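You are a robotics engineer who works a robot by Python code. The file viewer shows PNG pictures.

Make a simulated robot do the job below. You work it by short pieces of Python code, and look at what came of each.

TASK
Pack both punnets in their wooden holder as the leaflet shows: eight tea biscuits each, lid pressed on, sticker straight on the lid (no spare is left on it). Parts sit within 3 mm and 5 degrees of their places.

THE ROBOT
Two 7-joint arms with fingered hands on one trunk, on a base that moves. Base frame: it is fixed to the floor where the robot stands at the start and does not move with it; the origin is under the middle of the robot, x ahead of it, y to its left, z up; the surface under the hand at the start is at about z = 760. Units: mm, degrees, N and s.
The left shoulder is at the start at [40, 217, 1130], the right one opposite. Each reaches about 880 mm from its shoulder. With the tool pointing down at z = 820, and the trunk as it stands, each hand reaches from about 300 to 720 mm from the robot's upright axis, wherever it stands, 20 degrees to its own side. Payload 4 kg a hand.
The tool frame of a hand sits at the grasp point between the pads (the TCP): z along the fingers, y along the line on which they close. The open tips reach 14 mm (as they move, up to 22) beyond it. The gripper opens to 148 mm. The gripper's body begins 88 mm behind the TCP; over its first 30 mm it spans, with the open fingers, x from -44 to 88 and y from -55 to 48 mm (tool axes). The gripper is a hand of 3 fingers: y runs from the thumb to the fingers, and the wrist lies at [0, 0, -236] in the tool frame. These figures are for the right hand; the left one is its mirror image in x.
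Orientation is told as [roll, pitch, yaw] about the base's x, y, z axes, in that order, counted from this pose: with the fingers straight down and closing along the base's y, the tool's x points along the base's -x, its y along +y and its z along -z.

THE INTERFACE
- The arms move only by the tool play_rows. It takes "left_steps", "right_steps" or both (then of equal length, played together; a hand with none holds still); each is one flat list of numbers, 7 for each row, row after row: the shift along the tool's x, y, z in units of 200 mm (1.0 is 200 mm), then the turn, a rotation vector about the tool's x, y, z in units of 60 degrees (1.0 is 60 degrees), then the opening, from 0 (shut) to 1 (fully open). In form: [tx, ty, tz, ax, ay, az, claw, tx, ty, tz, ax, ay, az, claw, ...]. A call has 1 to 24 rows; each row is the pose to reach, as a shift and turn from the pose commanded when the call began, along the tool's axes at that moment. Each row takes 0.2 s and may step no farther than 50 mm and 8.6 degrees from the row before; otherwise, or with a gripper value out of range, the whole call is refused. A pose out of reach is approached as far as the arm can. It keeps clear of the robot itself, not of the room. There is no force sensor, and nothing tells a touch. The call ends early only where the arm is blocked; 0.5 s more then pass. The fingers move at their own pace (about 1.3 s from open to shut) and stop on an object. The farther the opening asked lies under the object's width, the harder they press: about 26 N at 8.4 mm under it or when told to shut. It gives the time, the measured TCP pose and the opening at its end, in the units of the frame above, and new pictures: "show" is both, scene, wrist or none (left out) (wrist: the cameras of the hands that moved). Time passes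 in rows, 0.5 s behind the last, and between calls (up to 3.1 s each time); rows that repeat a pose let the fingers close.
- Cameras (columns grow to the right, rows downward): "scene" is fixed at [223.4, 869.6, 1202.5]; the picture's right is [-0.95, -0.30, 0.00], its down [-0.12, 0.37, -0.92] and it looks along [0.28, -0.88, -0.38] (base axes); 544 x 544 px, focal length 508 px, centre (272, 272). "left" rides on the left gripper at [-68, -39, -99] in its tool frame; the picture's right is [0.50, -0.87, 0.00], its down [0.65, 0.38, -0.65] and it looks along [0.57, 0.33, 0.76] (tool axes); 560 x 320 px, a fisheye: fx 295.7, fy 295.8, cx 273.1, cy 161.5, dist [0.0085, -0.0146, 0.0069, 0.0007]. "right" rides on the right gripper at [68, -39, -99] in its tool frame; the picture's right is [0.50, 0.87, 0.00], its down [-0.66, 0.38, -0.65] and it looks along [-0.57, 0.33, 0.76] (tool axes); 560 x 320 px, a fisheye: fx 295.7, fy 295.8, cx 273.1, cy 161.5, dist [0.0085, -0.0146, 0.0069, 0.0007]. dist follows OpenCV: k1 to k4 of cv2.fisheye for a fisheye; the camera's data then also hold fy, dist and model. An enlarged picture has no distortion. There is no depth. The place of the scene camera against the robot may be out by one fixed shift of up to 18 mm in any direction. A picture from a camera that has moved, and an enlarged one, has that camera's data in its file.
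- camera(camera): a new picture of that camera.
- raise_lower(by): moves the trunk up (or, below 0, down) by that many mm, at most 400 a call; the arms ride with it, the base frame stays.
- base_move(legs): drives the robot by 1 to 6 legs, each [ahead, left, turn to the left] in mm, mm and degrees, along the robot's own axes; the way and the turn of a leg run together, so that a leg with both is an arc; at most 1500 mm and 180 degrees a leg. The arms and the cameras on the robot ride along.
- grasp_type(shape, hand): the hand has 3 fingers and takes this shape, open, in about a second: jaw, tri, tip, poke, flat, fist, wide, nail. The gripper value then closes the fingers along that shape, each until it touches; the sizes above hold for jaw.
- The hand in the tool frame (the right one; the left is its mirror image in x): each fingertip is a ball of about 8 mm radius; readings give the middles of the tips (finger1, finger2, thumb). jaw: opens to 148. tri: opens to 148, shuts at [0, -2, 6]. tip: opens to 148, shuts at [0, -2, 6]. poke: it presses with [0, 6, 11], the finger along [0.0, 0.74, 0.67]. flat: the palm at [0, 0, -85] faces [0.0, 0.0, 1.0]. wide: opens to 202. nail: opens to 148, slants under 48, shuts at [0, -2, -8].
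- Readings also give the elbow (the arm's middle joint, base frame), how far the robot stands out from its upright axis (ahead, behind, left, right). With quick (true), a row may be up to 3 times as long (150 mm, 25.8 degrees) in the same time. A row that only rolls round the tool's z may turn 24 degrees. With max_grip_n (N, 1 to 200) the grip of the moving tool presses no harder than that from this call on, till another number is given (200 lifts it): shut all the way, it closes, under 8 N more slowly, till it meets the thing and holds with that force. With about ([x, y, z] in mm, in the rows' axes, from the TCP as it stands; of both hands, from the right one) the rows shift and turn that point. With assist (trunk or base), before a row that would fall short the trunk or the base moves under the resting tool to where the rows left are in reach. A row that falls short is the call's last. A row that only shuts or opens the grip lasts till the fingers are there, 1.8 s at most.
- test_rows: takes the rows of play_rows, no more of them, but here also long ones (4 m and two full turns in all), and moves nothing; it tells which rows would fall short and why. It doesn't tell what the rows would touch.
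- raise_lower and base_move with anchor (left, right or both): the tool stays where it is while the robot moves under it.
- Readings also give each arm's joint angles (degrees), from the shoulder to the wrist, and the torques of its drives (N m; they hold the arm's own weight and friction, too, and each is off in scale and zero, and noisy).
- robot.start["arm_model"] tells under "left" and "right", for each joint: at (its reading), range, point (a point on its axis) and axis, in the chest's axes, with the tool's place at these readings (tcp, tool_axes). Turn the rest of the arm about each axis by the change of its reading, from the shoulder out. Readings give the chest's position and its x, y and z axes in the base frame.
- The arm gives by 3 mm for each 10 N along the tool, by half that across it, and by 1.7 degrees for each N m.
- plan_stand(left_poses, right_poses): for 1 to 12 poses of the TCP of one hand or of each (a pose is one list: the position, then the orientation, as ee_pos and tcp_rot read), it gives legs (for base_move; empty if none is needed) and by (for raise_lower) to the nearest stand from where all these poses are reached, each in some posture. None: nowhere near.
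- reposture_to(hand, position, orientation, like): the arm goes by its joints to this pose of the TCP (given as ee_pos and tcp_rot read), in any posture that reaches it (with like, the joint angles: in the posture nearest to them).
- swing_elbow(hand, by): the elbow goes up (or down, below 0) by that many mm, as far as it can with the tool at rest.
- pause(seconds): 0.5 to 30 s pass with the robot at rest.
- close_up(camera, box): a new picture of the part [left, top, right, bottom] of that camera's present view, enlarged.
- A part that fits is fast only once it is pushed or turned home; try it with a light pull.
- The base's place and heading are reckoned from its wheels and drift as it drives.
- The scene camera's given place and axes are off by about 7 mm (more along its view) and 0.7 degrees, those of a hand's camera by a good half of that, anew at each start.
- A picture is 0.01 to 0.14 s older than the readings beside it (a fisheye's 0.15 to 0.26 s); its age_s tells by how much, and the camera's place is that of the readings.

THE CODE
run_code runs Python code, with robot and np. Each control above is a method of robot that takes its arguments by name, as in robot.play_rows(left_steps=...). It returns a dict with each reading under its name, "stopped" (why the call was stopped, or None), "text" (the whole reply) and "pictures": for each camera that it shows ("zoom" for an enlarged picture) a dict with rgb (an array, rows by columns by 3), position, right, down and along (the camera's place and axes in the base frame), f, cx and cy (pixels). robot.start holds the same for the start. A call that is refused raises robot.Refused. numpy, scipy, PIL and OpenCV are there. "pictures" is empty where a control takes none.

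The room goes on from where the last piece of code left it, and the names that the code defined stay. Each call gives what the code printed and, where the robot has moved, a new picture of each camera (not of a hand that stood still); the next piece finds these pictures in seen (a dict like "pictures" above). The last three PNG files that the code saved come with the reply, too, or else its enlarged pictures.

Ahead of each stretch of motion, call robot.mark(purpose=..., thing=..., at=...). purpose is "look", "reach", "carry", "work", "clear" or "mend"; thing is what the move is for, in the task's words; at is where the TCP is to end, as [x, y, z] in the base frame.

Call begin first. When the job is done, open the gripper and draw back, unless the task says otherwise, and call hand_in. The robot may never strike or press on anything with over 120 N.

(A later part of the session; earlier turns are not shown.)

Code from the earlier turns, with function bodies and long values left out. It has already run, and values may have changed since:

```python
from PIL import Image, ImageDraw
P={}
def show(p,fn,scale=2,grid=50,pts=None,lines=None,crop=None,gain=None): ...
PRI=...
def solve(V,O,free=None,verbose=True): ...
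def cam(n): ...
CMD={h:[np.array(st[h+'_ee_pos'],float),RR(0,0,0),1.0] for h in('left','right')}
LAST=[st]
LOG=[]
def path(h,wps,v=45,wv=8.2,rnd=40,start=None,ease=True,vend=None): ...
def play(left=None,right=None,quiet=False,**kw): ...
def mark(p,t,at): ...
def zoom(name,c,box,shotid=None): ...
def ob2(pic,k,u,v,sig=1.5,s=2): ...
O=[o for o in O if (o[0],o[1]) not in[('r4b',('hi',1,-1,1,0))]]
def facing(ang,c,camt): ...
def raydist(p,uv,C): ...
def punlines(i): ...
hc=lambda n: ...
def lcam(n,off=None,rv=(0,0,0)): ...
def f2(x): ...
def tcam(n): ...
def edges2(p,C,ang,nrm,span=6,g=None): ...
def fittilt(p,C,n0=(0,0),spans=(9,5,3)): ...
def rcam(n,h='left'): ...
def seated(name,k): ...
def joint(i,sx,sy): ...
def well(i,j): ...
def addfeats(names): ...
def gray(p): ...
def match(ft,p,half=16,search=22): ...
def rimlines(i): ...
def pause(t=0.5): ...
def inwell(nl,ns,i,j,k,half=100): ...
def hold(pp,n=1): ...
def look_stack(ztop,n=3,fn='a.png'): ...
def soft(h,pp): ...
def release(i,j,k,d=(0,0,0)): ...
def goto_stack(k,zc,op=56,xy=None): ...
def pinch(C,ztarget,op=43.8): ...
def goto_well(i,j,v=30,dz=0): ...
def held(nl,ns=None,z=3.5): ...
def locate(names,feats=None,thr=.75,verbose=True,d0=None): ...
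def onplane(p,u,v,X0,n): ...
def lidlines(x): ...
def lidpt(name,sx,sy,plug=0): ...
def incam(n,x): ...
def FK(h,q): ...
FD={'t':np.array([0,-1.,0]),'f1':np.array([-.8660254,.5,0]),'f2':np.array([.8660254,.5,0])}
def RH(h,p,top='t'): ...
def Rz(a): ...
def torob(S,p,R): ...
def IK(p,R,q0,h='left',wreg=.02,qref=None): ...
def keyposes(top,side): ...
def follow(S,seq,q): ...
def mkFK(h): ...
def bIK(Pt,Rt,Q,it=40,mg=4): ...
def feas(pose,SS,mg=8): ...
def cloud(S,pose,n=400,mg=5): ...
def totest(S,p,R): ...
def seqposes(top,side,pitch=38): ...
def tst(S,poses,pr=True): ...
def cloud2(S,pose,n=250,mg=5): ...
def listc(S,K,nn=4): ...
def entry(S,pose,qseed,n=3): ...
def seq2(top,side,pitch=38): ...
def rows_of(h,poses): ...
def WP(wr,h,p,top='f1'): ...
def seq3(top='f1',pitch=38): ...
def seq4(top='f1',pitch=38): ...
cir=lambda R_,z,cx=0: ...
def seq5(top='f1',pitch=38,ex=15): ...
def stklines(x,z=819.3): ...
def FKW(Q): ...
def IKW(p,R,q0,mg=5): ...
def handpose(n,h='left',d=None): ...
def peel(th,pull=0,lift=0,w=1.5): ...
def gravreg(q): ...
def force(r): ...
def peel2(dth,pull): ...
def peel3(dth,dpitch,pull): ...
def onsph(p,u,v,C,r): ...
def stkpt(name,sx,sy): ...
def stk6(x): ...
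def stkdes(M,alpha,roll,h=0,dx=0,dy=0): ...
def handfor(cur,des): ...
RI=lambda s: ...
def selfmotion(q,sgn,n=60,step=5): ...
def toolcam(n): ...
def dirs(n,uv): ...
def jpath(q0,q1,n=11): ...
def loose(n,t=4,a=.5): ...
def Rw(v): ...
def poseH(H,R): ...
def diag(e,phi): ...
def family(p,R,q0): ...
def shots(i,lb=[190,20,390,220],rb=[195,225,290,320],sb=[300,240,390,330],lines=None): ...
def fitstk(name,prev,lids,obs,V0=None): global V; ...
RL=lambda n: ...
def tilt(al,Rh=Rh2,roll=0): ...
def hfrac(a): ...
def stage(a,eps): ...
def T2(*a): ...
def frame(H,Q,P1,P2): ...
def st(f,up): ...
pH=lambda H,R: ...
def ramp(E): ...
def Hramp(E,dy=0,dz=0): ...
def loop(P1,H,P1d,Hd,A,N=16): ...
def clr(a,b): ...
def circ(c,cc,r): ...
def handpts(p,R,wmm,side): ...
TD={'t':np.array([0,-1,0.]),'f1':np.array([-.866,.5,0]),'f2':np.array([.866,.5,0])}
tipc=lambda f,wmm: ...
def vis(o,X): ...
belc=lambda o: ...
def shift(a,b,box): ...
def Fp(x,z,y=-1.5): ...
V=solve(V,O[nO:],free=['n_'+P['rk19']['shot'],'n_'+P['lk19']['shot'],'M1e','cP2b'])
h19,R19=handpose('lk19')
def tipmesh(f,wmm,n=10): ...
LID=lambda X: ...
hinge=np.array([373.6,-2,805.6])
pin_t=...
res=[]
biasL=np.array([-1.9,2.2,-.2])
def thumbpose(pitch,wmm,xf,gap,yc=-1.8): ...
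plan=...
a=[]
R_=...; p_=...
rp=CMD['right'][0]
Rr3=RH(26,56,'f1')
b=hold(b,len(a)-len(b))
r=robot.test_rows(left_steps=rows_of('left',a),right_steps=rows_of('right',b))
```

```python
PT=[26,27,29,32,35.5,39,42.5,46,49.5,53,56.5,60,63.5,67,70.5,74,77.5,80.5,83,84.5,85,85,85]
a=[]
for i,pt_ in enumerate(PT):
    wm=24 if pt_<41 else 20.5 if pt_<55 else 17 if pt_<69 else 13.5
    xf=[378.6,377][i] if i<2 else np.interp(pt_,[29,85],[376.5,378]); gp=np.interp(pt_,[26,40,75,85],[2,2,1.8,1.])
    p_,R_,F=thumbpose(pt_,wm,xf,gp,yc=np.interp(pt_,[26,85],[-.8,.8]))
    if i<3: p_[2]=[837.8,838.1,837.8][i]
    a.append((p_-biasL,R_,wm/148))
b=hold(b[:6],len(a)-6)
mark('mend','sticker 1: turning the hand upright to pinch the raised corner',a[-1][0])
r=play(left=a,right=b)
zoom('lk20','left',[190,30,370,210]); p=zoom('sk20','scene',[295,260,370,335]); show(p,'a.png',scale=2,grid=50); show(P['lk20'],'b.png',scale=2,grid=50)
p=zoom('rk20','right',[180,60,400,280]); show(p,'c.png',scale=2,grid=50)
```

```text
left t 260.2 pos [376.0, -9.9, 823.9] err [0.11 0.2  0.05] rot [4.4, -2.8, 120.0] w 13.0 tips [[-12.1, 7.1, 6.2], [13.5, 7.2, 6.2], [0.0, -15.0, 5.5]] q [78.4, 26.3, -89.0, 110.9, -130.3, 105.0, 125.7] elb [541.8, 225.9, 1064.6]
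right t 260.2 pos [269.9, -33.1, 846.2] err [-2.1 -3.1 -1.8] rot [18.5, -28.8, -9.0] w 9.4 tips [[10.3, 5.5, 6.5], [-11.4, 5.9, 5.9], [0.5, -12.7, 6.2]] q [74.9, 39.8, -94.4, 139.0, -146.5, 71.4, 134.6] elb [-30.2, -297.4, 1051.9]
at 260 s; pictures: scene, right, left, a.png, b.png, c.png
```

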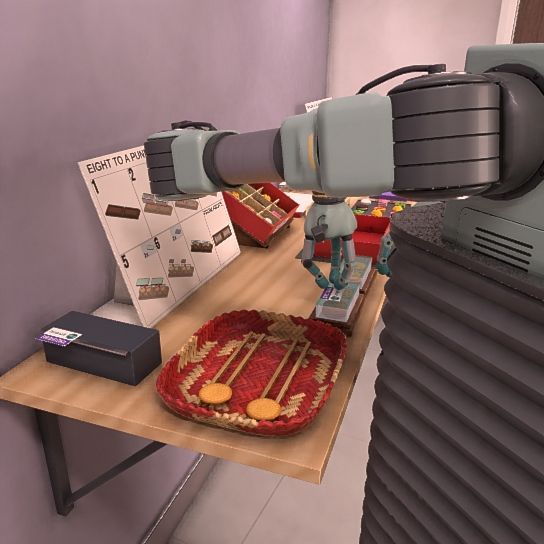

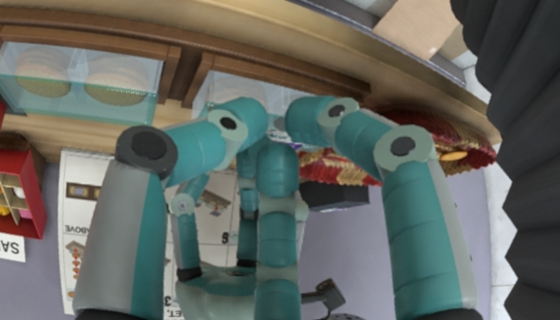

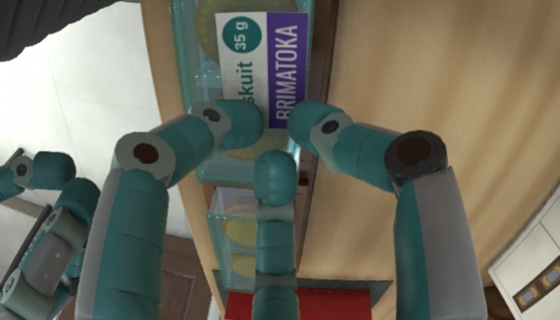

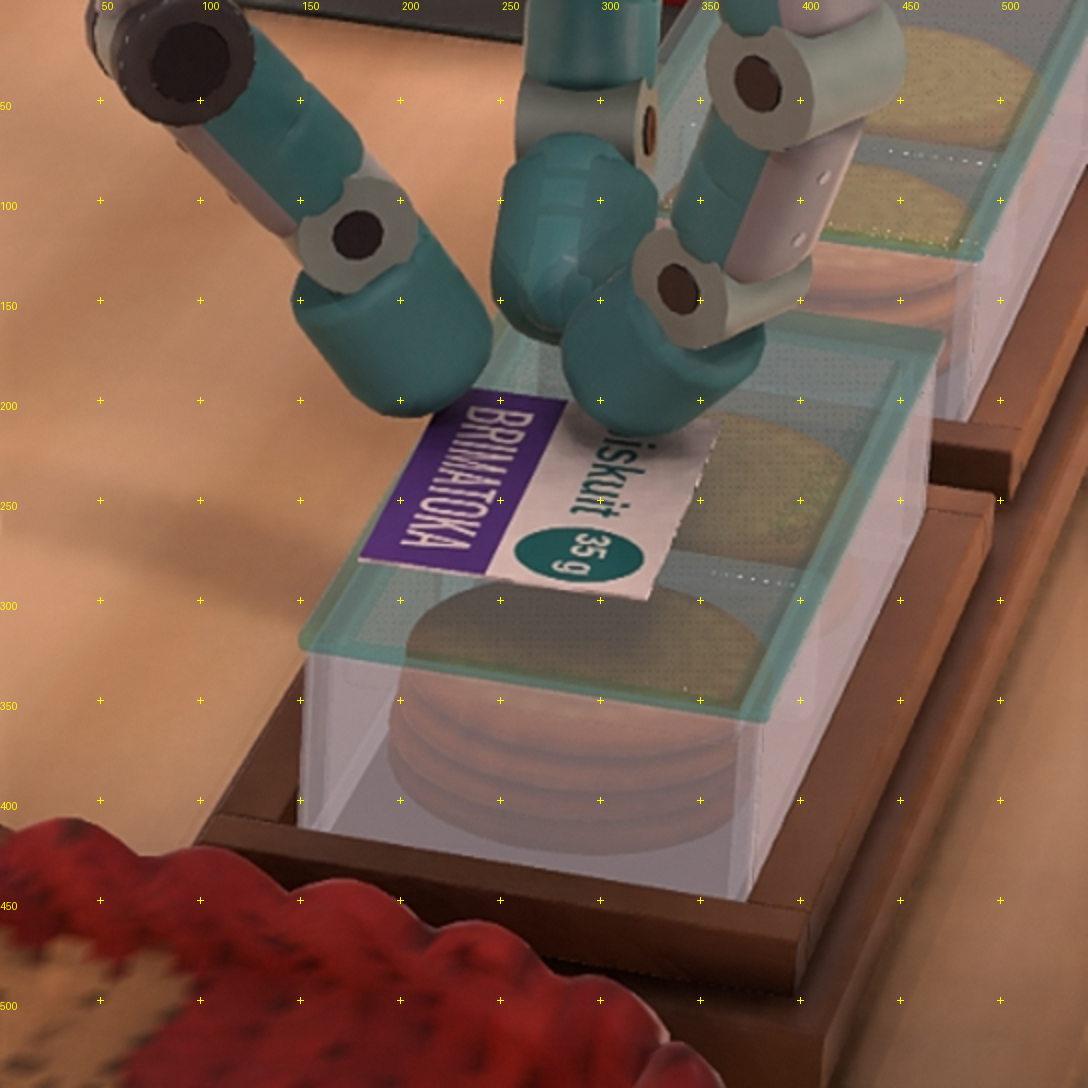

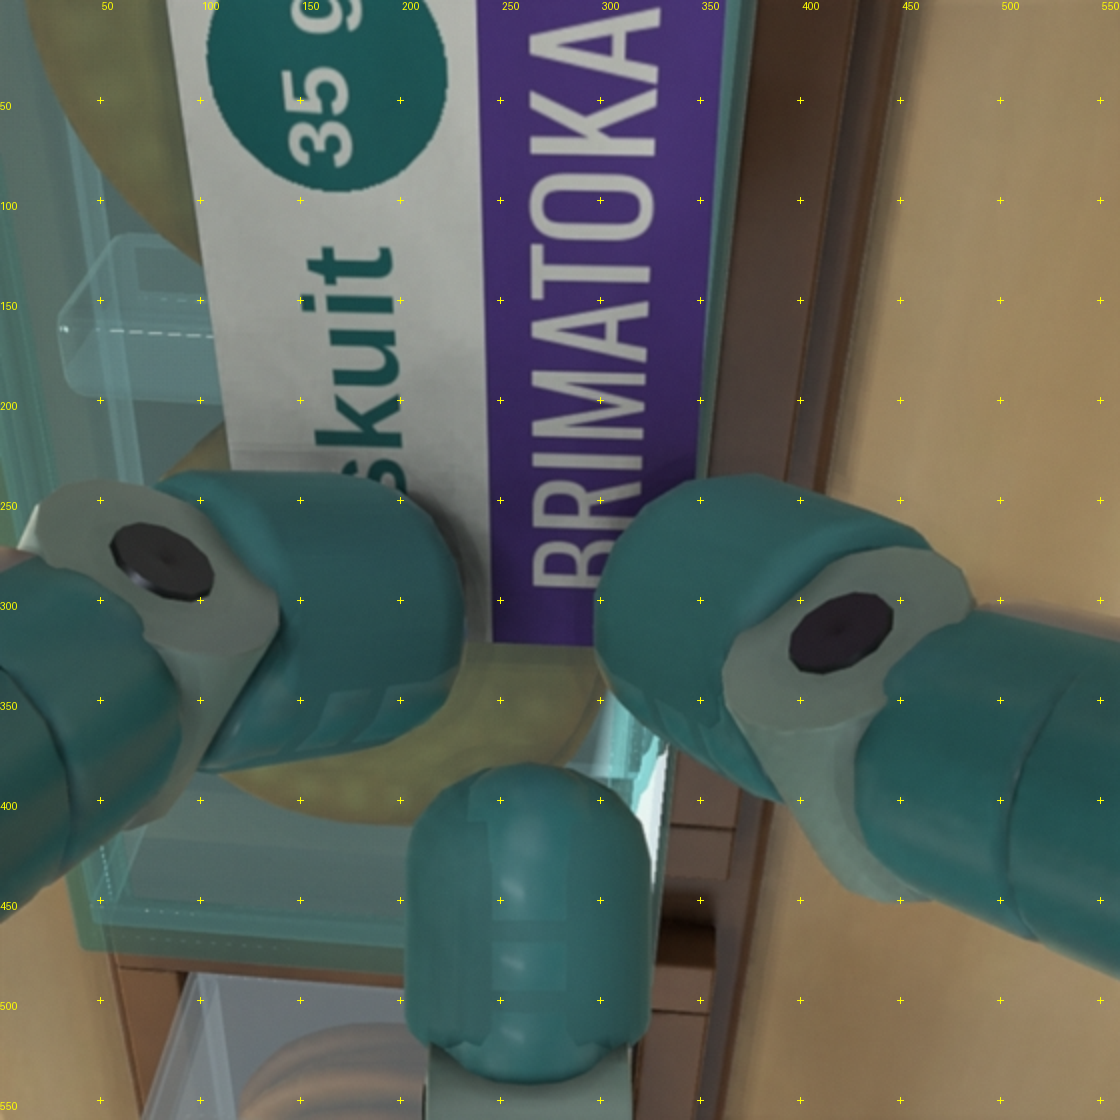

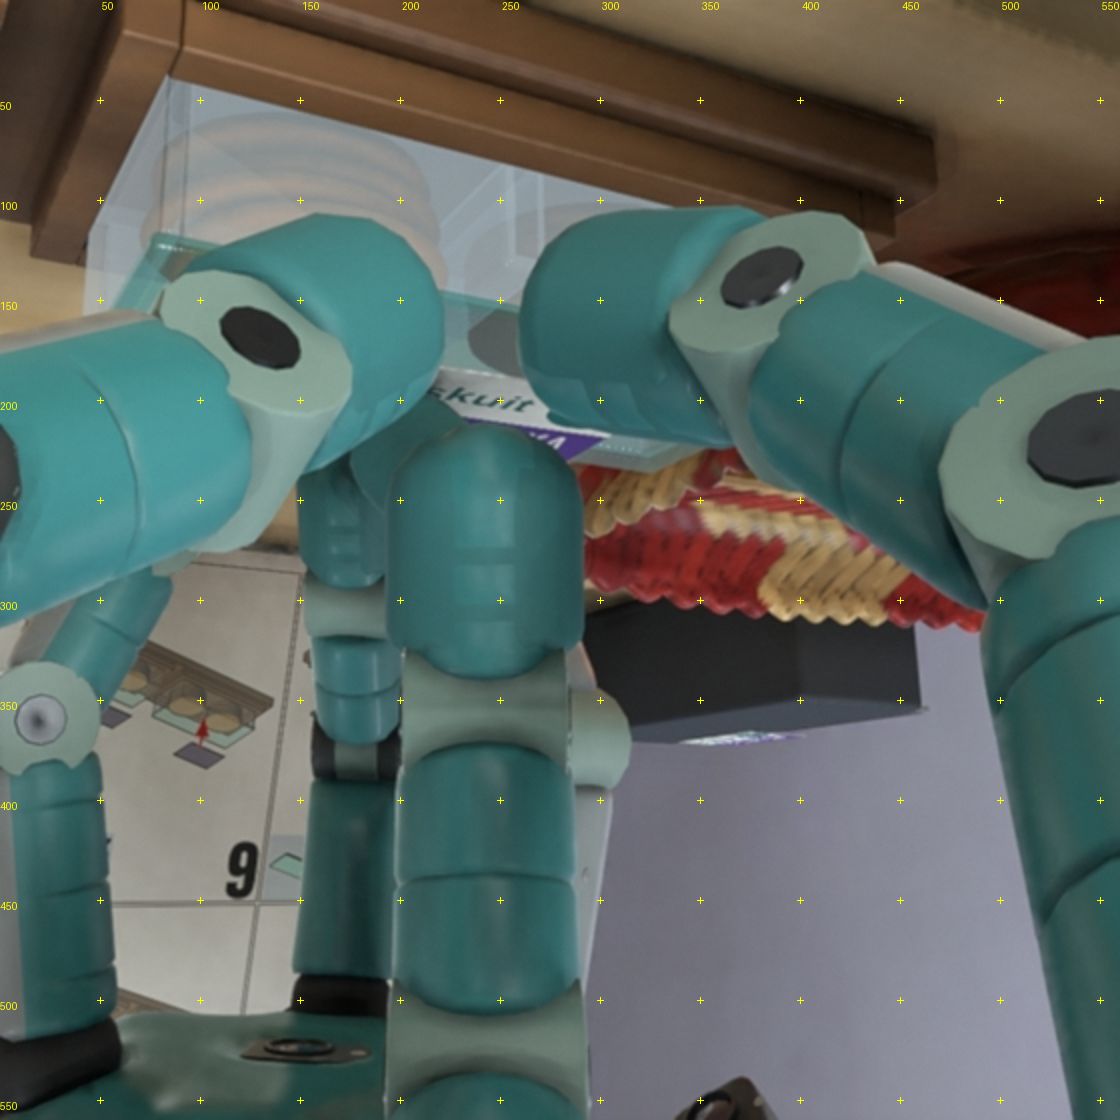

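```python
p=zoom('lk20b','left',[170,0,350,180]); show(p,'b.png',scale=2,grid=50)
p=zoom('sk20b','scene',[315,272,360,317]); show(p,'a.png',scale=2,grid=50)
p=zoom('lk20c','left',[140,0,420,280]); show(p,'c.png',scale=2,grid=50)
```

```text
at 260 s; pictures: b.png, a.png, c.png
```

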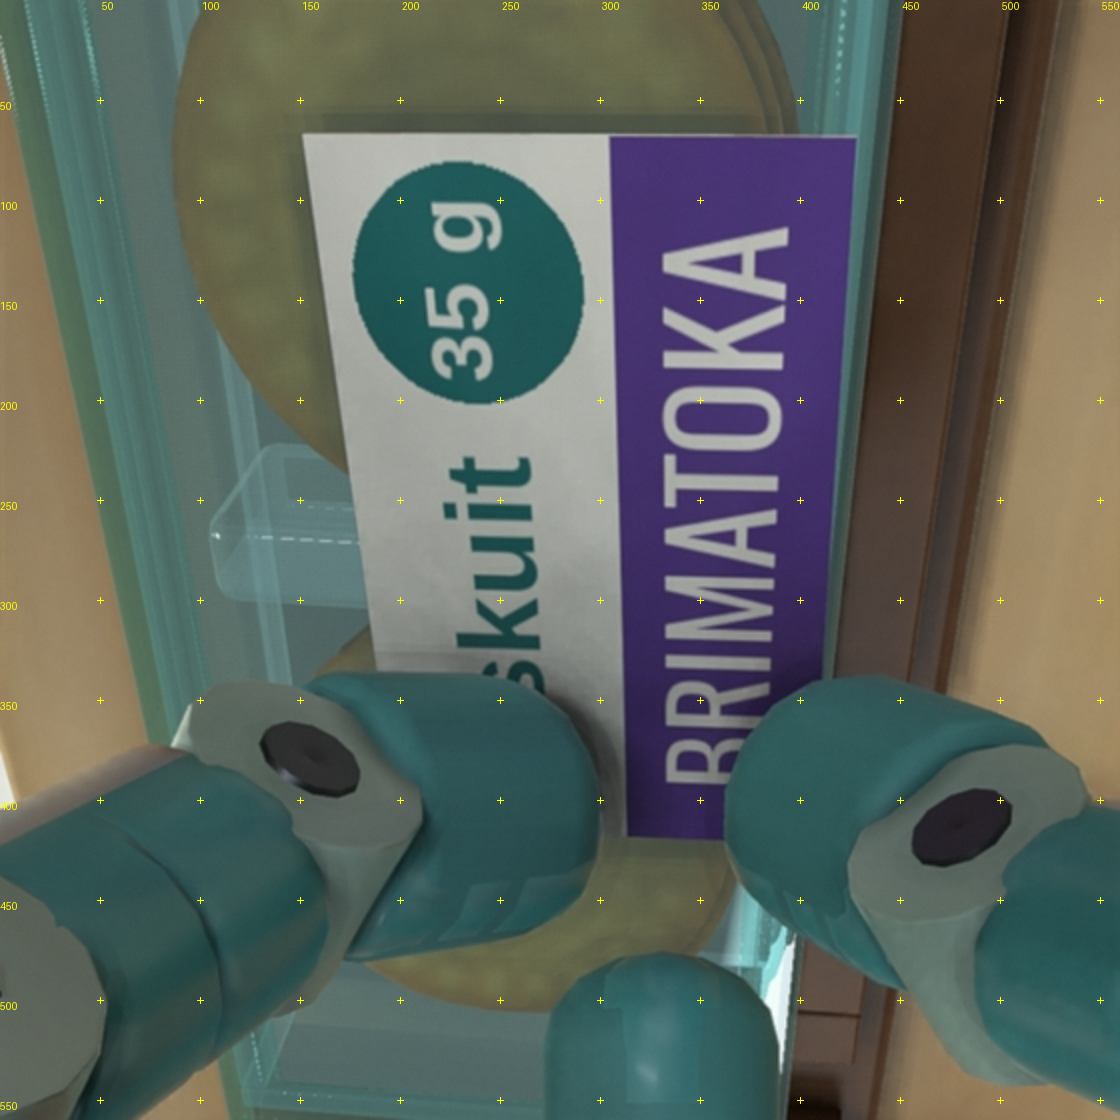

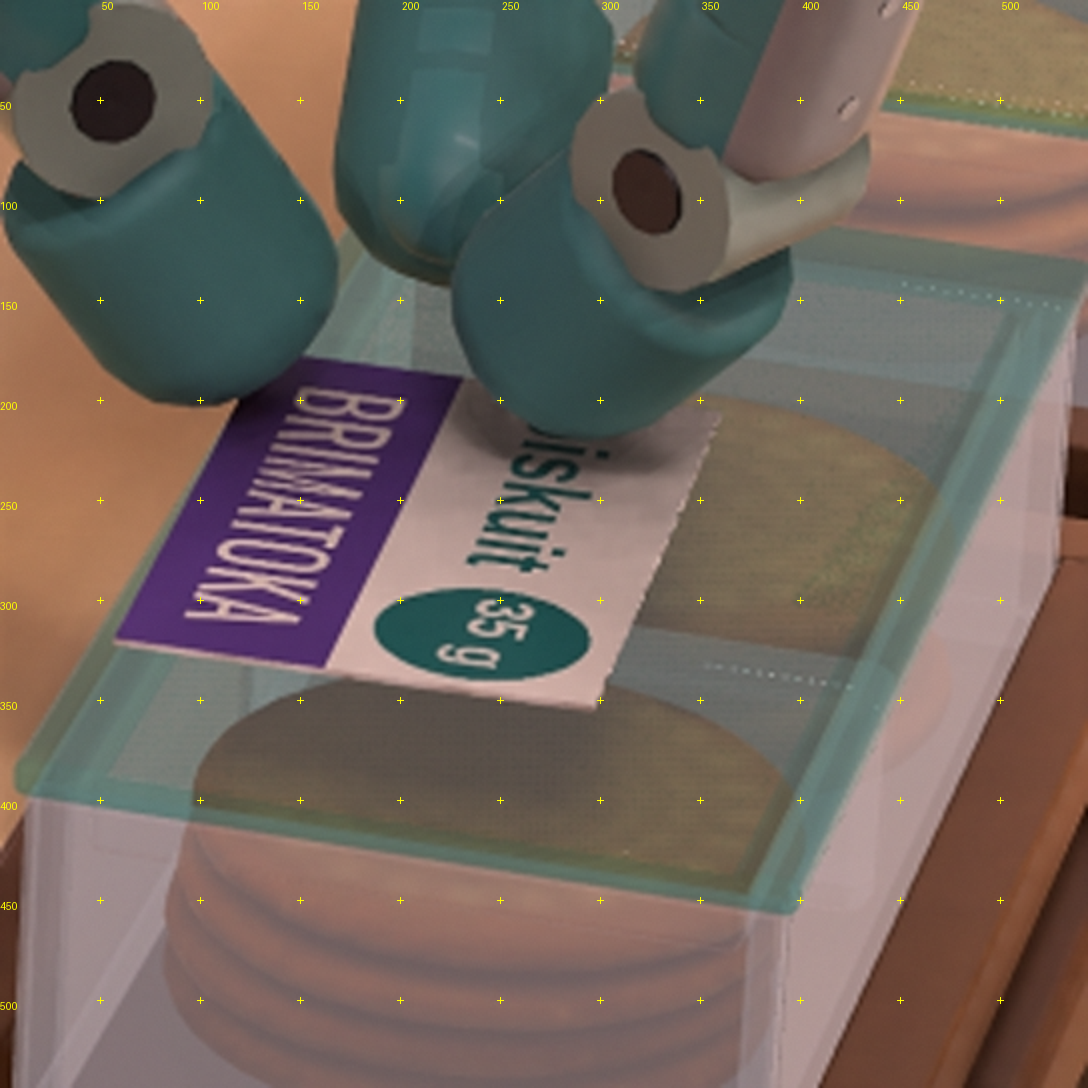

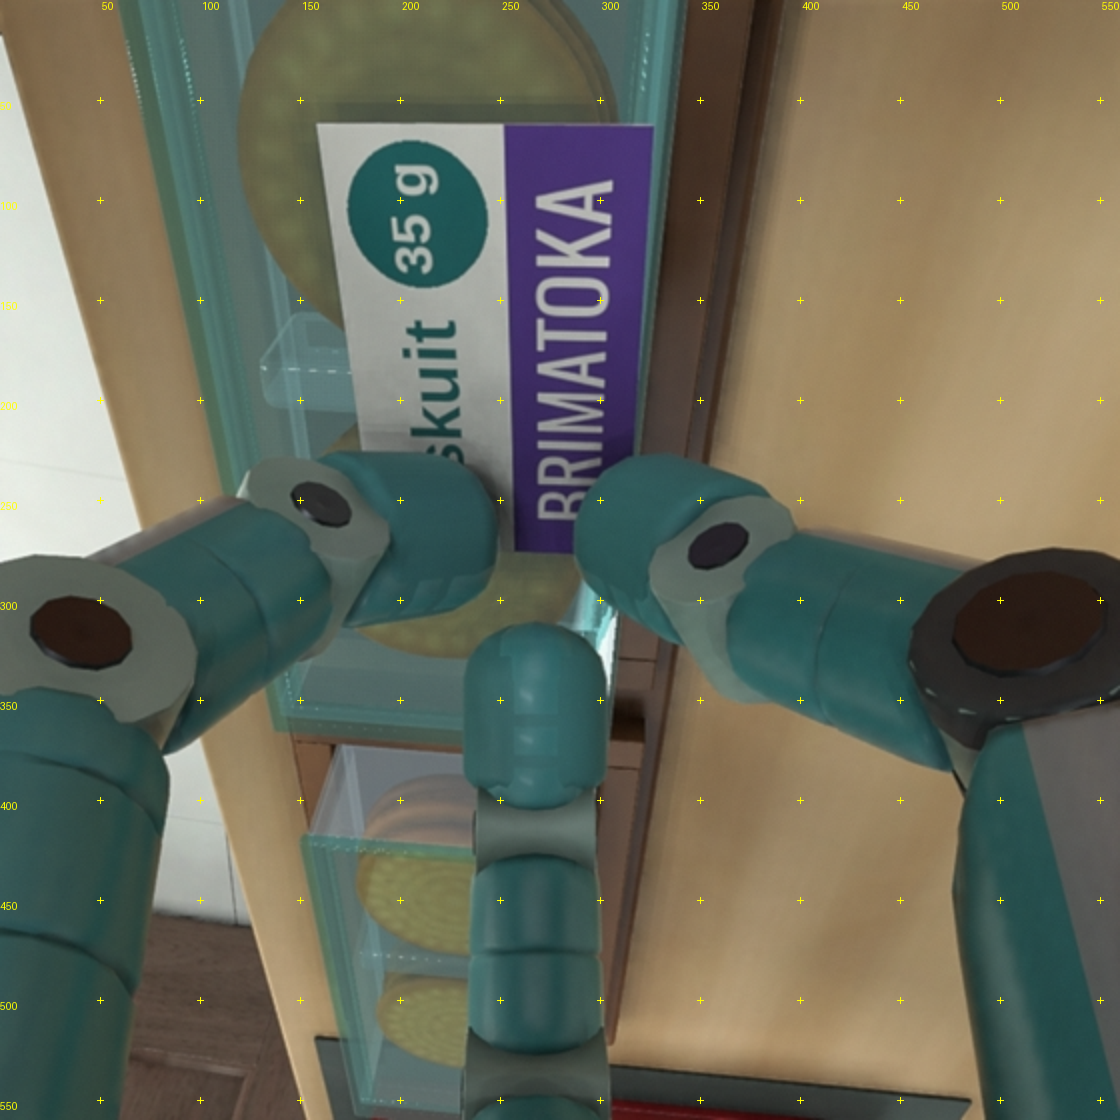

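```python
nO=len(O)
V['M1f']=V['M1e'].copy(); PRI['M1f']=(V['M1e'].copy(),np.array([1,1,.2,.4,.3,.6]))
for nm,X in(('aP1',[349,43,805.5]),('aQ',[385,43,805.5]),('aS1',[369,43,805.5]),('aS2',[369,-11,806])): V[nm]=np.array(X,float)
for pic,k,u,v in [('sk20',lidpt('M1f',1,1),299,637),('sk20',lidpt('M1f',-1,1),769,711),('sk20',lidpt('M1f',-1,-1),944,334),('lk20c',lidpt('M1f',-1,-1),273,731),('lk20c',lidpt('M2',-1,1),300,837),('lk20c',lidpt('M2',-1,-1),356,1114),
   ('sk20b',('pt','aP1'),597,706),('sk20b',('pt','aQ'),114,638),('sk20b',('pt','aS1'),324,667),('sk20b',('pt','aS2'),464,378),
   ('lk20b',('pt','aP1'),303,134),('lk20b',('pt','aQ'),856,138),('lk20b',('pt','aS1'),609,137),('lk20b',('pt','aS2'),627,836)]: ob2(pic,k,u,v,1.2)
k=loose('lk20',4,.3); V=solve(V,O[nO:],free=[k,'M1f','aP1','aQ','aS1','aS2'])
h20,R20=handpose('lk20'); print(h20,h20-CMD['left'][0]); tp=np.array(LAST[0]['left_fingertips'])@R20.T+h20; print(tp)
for f in TD:
    X=tipmesh(f,13)@R20.T+h20; print(f,X[np.argmin(X[:,2])].round(1))
show(cam('lk20c'),'c.png',scale=2,grid=0,lines=lidlines(V['M1f'])[:1])
```

```text
cost 5.651901358152738 14
M1f [356.18   7.06 804.49  -0.43   0.02  -1.19] +- [0.2  0.49 0.19 0.2  0.25 0.19]
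aP1 [347.73  43.21 805.45] +- [0.23 0.93 0.5 ]
aQ [383.91  43.7  805.47] +- [0.25 1.   0.53]
aS1 [368.04  43.45 805.51] +- [0.23 0.97 0.51]
aS2 [368.85 -10.92 805.55] +- [0.2  1.   0.51]
n_tl260.2 [-3.35 -3.   -2.21 -0.1  -0.11  0.02] +- [0.68 0.8  1.15 0.2  0.25 0.23]
[373.07  -9.08 823.86] [-2.82  1.02  0.01]
[[360.34  -2.08 818.95]
 [372.92 -24.33 817.53]
 [385.47  -1.58 817.14]]
t [387.1   0.1 805.2]
f1 [356.9  -0.5 808.2]
f2 [371.3 -25.8 806.5]
at 260 s; pictures: c.png
```

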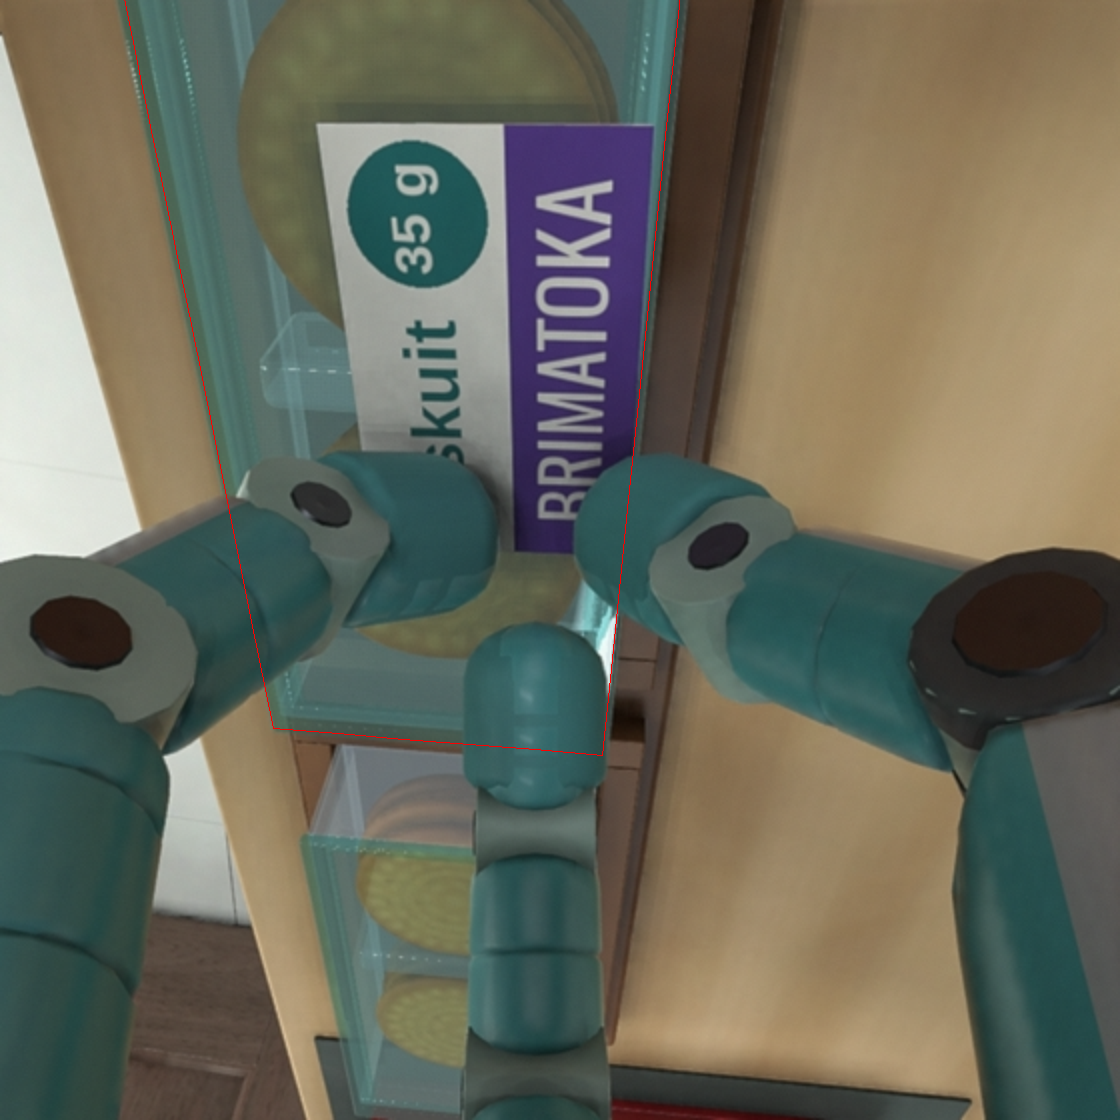

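```python
biasL=h20-CMD['left'][0]; Rv=RH(180,90,'C'); wl=CMD['left'][2]
top=np.array([366.2,20,805.3+17.4])-biasL; print(top)
p0=CMD['left'][0]
pp=path('left',[(p0+[-1,2,5],None,None),(top+[0,-2,4],Rv,None),(top+[0,0,.5],Rv,None)],v=9,wv=2.5,rnd=4)
pp+=[(top+[0,0,-d],Rv,wl) for d in(2,4.5,6.5,7)]
u=np.array([-.73,-.68,0]); pp+=[(top+[0,0,-7]+u*s,Rv,wl) for s in(1,2.5,4,5.5,7,8,8,8)]
print(len(pp))
mark('mend','sticker 1: trying to slide it to its place',pp[-1][0])
r=play(left=pp)
zoom('lk21','left',[140,20,420,300]); p=zoom('sk21','scene',[295,260,370,335]); show(p,'a.png',scale=2,grid=50); show(P['lk21'],'b.png',scale=2,grid=50)
print(LAST[0]['left_joint torques'],LOG[-2][0]['left_joint torques'])
```

```text
[369.02  18.98 822.69]
18
left t 264.4 pos [363.3, 13.3, 821.2] err [ 0.12 -0.24  5.51] rot [-0.3, 0.1, 120.4] w 11.1 tips [[-13.4, 9.0, 6.2], [11.8, 8.0, 5.6], [-0.5, -15.1, 7.1]] q [79.3, 26.2, -92.1, 118.9, -136.7, 108.2, 133.1] elb [545.0, 224.8, 1067.4]
[14.19, -2.15, 1.98, 0.7, 0.04, -0.81, -0.02] [20.84, 0.29, 4.6, 0.93, 0.11, 0.04, -0.06]
at 264 s; pictures: scene, left, a.png, b.png
```

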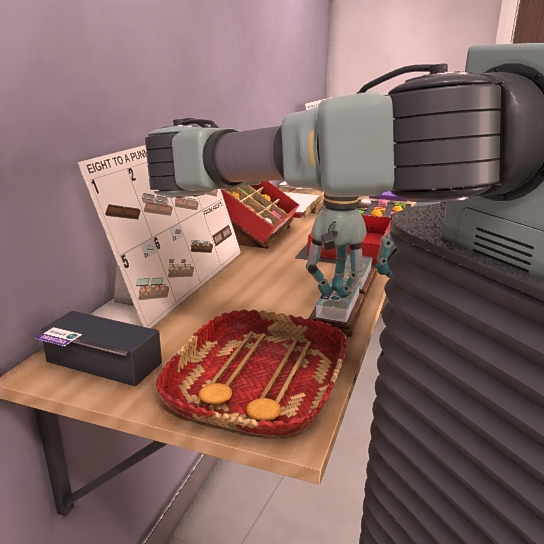

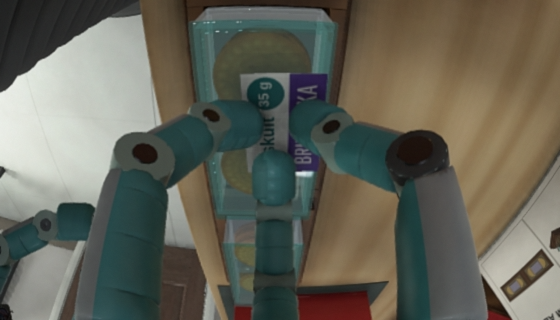

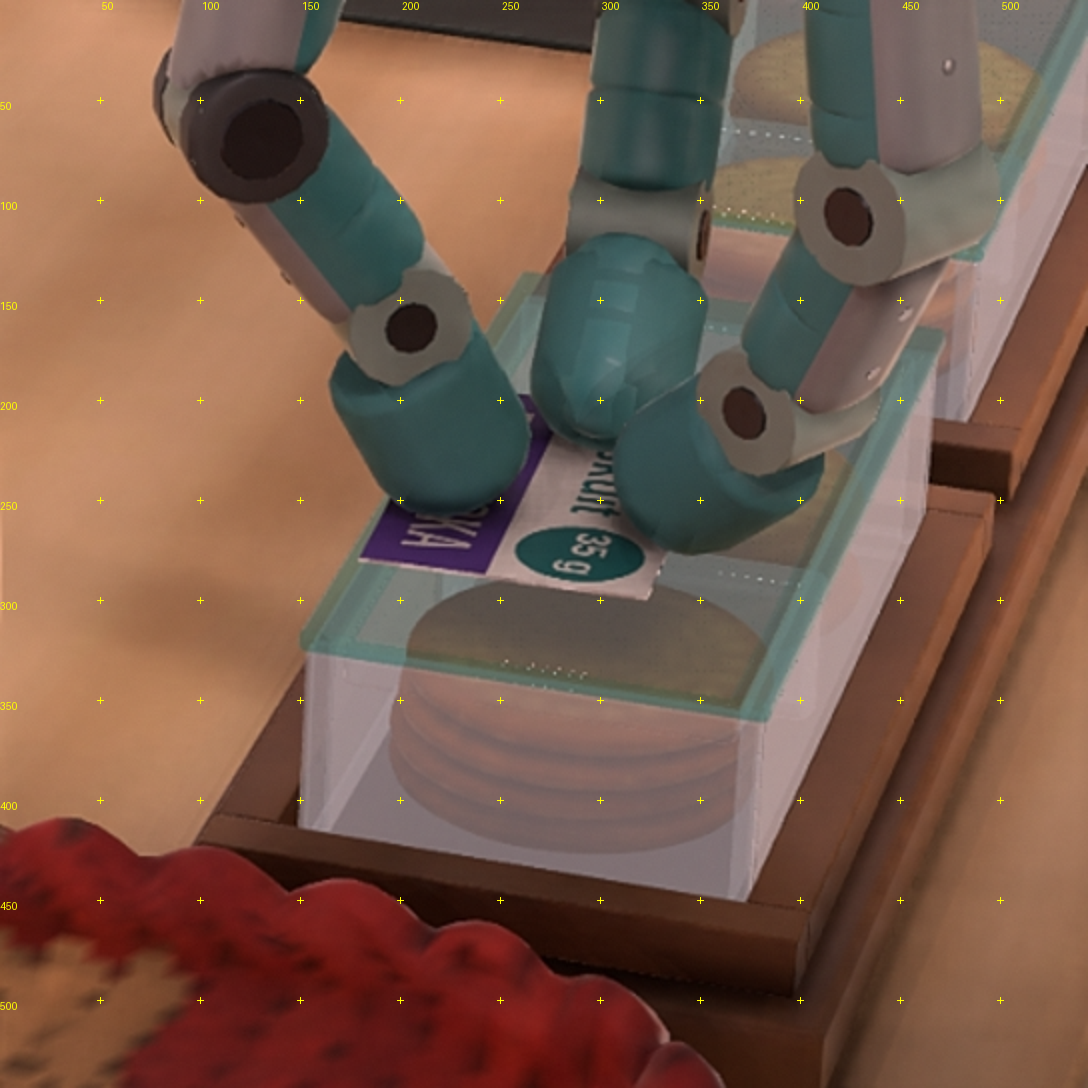

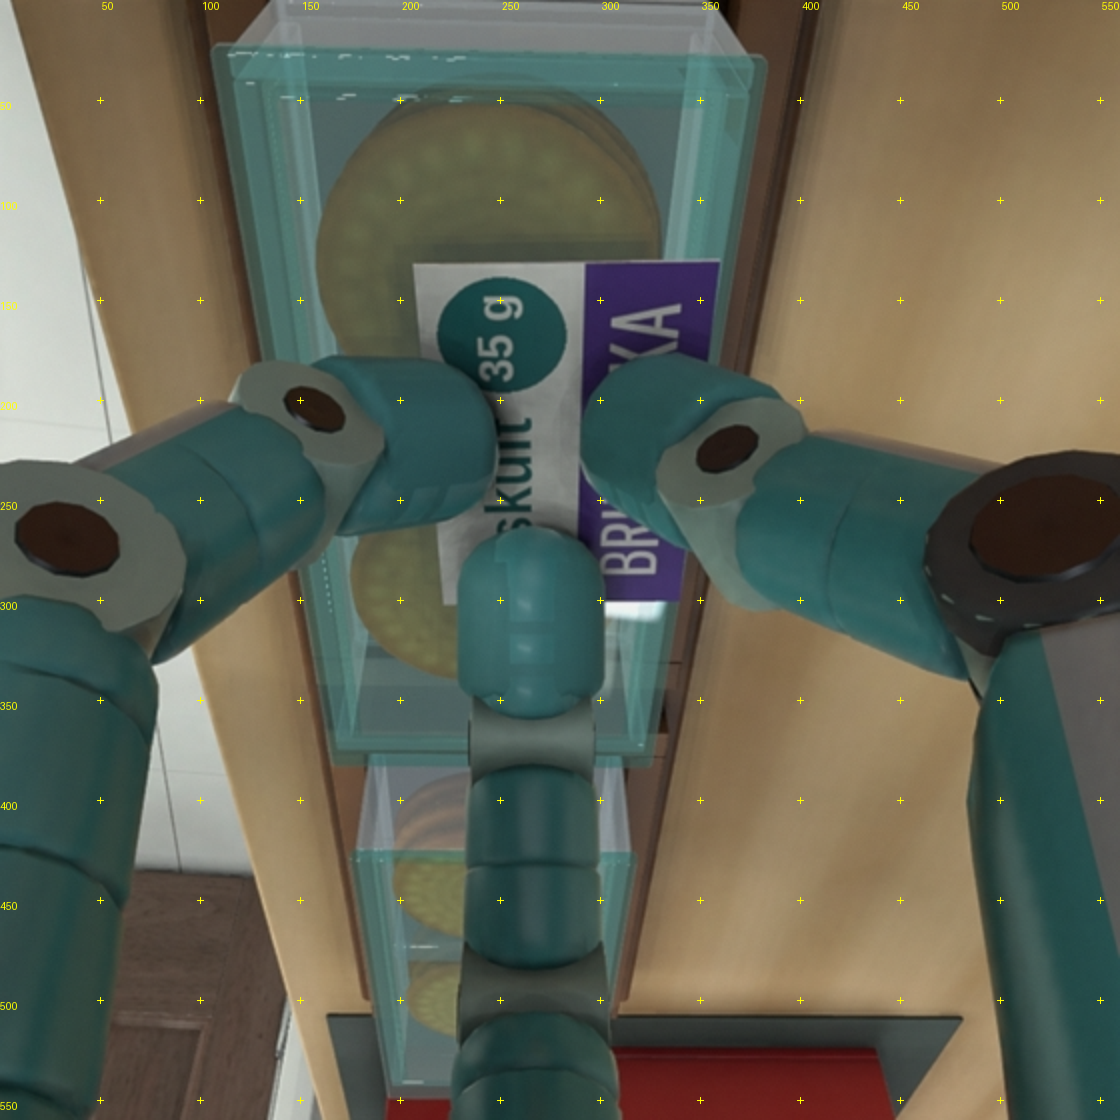

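```python
names=[(n,P[n].get('shot')) for n in P]
print(names[-110:-55])
for r_,c_ in LOG:
    if 160<r_['t']<200: print(r_['t'],np.round(c_['left'][0],1),(np.array(r_['left_ee_pos'])-c_['left'][0]).round(1),r_['left_tcp_rot'],r_['left_width'],round(c_['left'][2]*148,1),r_['left_fingertips'])
```

```text
[('lb1', 'tl162.7'), ('sb1', 'ts162.7'), ('rb1', 'tr162.7'), ('lb2', 'tl171.0'), ('sb2x', 'ts171.0'), ('lb2a', 'tl171.0'), ('lb2b', 'tl171.0'), ('lb3', 'tl174.6'), ('sb3', 'ts174.6'), ('lb4', 'tl176.2'), ('sb4', 'ts176.2'), ('lb4a', 'tl176.2'), ('lb4b', 'tl176.2'), ('sb4b', 'ts176.2'), ('lb5', 'tl178.4'), ('sb5', 'ts178.4'), ('sb5b', 'ts178.4'), ('lb5b', 'tl178.4'), ('lb6', 'tl179.9'), ('sb6', 'ts179.9'), ('lb7', 'tl181.2'), ('sb7', 'ts181.2'), ('lb7a', 'tl181.2'), ('sb7b', 'ts181.2'), ('lb8', 'tl182.3'), ('sb8', 'ts182.3'), ('sk8', 'ts213.2'), ('lb8a', 'tl182.3'), ('lb9', 'tl186.0'), ('sb9', 'ts186.0'), ('lb10', 'tl186.7'), ('sb10', 'ts186.7'), ('lb11', 'tl189.3'), ('sb11', 'ts189.3'), ('sk11', 'ts221.9'), ('lb11a', 'tl189.3'), ('sb11b', 'ts189.3'), ('lb12', 'tl189.8'), ('sb12', 'ts189.8'), ('lb13', 'tl191.6'), ('sb13', 'ts191.6'), ('sb13b', 'ts191.6'), ('lb13b', 'tl193'), ('lb14', 'tl195.9'), ('sb14', 'ts195.9'), ('lb15', 'tl198.9'), ('k0', 'ts198.9'), ('k1', 'tl199'), ('k2', None), ('k3', 'ts198.9'), ('k4', 'tl198.9'), ('sk3', 'ts198.9'), ('lk4', 'tl198.9'), ('sk5', 'ts205.9'), ('lk5', 'tl205.9')]
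162.7 [ 365.  265. 1050.] [115.1 -94.   -0.5] [-0.2, -0.1, -45.2] 65.7 66.0 [[-35.4, 19.8, 6.4], [34.6, 19.8, 5.6], [-0.1, -41.0, 6.5]]
167.9 [485.4 233.1 962.3] [-0.6 -0.4 -0.8] [97.3, 10.7, 115.8] 38.1 39.0 [[-24.2, 13.9, 4.5], [22.5, 13.7, 5.5], [0.1, -27.3, 6.0]]
171.0 [646.4 362.4 816.5] [-1.9 -0.7 -1.1] [90.6, -59.9, 174.4] 20.5 22.0 [[-16.8, 9.4, 6.1], [15.7, 8.8, 6.0], [0.2, -19.2, 5.8]]
174.6 [647.1 337.2 818.4] [-2.7 -0.7 -0.1] [89.6, -60.2, 175.1] 6.1 3.5 [[-7.7, 4.6, 4.9], [8.5, 5.2, 4.5], [-0.8, -7.1, 5.0]]
176.2 [647.7 344.2 821.4] [-2.3 -4.2 -1.3] [89.6, -60.2, 175.1] 3.4 3.5 [[-8.7, 5.1, 6.2], [8.4, 3.0, 4.5], [0.3, -9.4, 6.2]]
178.4 [646.6 335.6 818.4] [-1.3  0.5 -0.7] [89.5, -60.2, 175.2] 10.1 1.5 [[-7.2, 5.1, 4.4], [6.9, 2.6, 3.0], [0.1, -9.1, 4.6]]
179.9 [646.6 336.  823.1] [-0.6  0.9 -1.2] [53.5, -54.4, -154.3] 9.6 1.5 [[-8.5, 4.6, 3.9], [5.1, 2.5, 3.1], [0.1, -9.1, 4.6]]
181.2 [646.9 338.6 831.3] [-1.7 -4.  -3.2] [34.0, -44.2, -139.5] 7.0 1.5 [[-8.5, 4.6, 3.9], [7.3, 2.0, 3.7], [0.3, -8.8, 5.3]]
182.3 [646.8 338.1 836.9] [-1.6 -2.4 -4.9] [23.7, -35.3, -133.0] 4.1 1.5 [[-6.4, 3.7, 5.0], [6.0, 2.0, 4.4], [0.2, -8.0, 5.2]]
186.0 [646.  329.  839.4] [-2.   0.4 -2.5] [7.3, -12.4, -126.1] 4.1 1.5 [[-6.4, 3.7, 5.0], [6.0, 2.0, 4.4], [0.2, -8.0, 5.2]]
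186.7 [646.  329.  839.4] [-2.   0.1 -2.4] [7.3, -12.5, -126.2] 4.2 1.5 [[-5.6, 2.8, 3.9], [7.0, 1.3, 3.6], [0.7, -7.6, 4.2]]
189.3 [646.  334.  851.4] [-0.4 -1.  -0.5] [7.4, -12.8, -126.0] 18.7 22.0 [[-9.3, 5.5, 3.3], [7.7, 4.4, 1.9], [0.1, -12.5, 3.1]]
189.8 [646.  334.  851.4] [-0.3 -0.9 -0.8] [7.4, -12.8, -126.0] 15.7 22.0 [[-11.0, 7.1, 5.1], [10.9, 7.0, 4.4], [0.5, -15.5, 5.8]]
191.6 [646.  346.  881.4] [-0.2 -1.  -1. ] [7.4, -12.8, -126.0] 30.9 30.0 [[-20.8, 11.1, 6.1], [21.1, 12.2, 5.7], [0.0, -23.1, 5.4]]
195.9 [622. 300. 922.] [-2.  -1.2 -0.4] [7.3, -12.9, 179.8] 31.0 30.0 [[-20.8, 11.1, 6.1], [19.5, 12.3, 6.1], [0.0, -23.1, 5.4]]
198.9 [622. 300. 922.] [-2.  -0.7 -0.7] [7.4, -12.8, 179.9] 31.1 30.0 [[-20.8, 11.1, 6.1], [19.5, 12.3, 6.1], [0.0, -23.1, 5.4]]
at 264 s; pictures: none, as the robot has not moved
```

```python
def sheet(ns,fn,cols=3,s=544):
    rows=(len(ns)+cols-1)//cols; im=Image.new('RGB',(cols*s,rows*s)); d=ImageDraw.Draw(im)
    for i,n in enumerate(ns):
        im.paste(Image.fromarray(P[n]['rgb']).resize((s,s)),((i%cols)*s,(i//cols)*s)); d.text(((i%cols)*s+4,(i//cols)*s+4),n+' '+str(P[n].get('shot')),fill=(255,255,0))
    im.save(fn)
sheet(['sb4','sb5','sb6','sb7','sb8','sb9','sb10','sb11','sb12'],'a.png')
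sheet(['lb4','lb5','lb6','lb7','lb8','lb9','lb10','lb11','lb12'],'b.png')
```

```text
at 264 s; pictures: a.png, b.png
```

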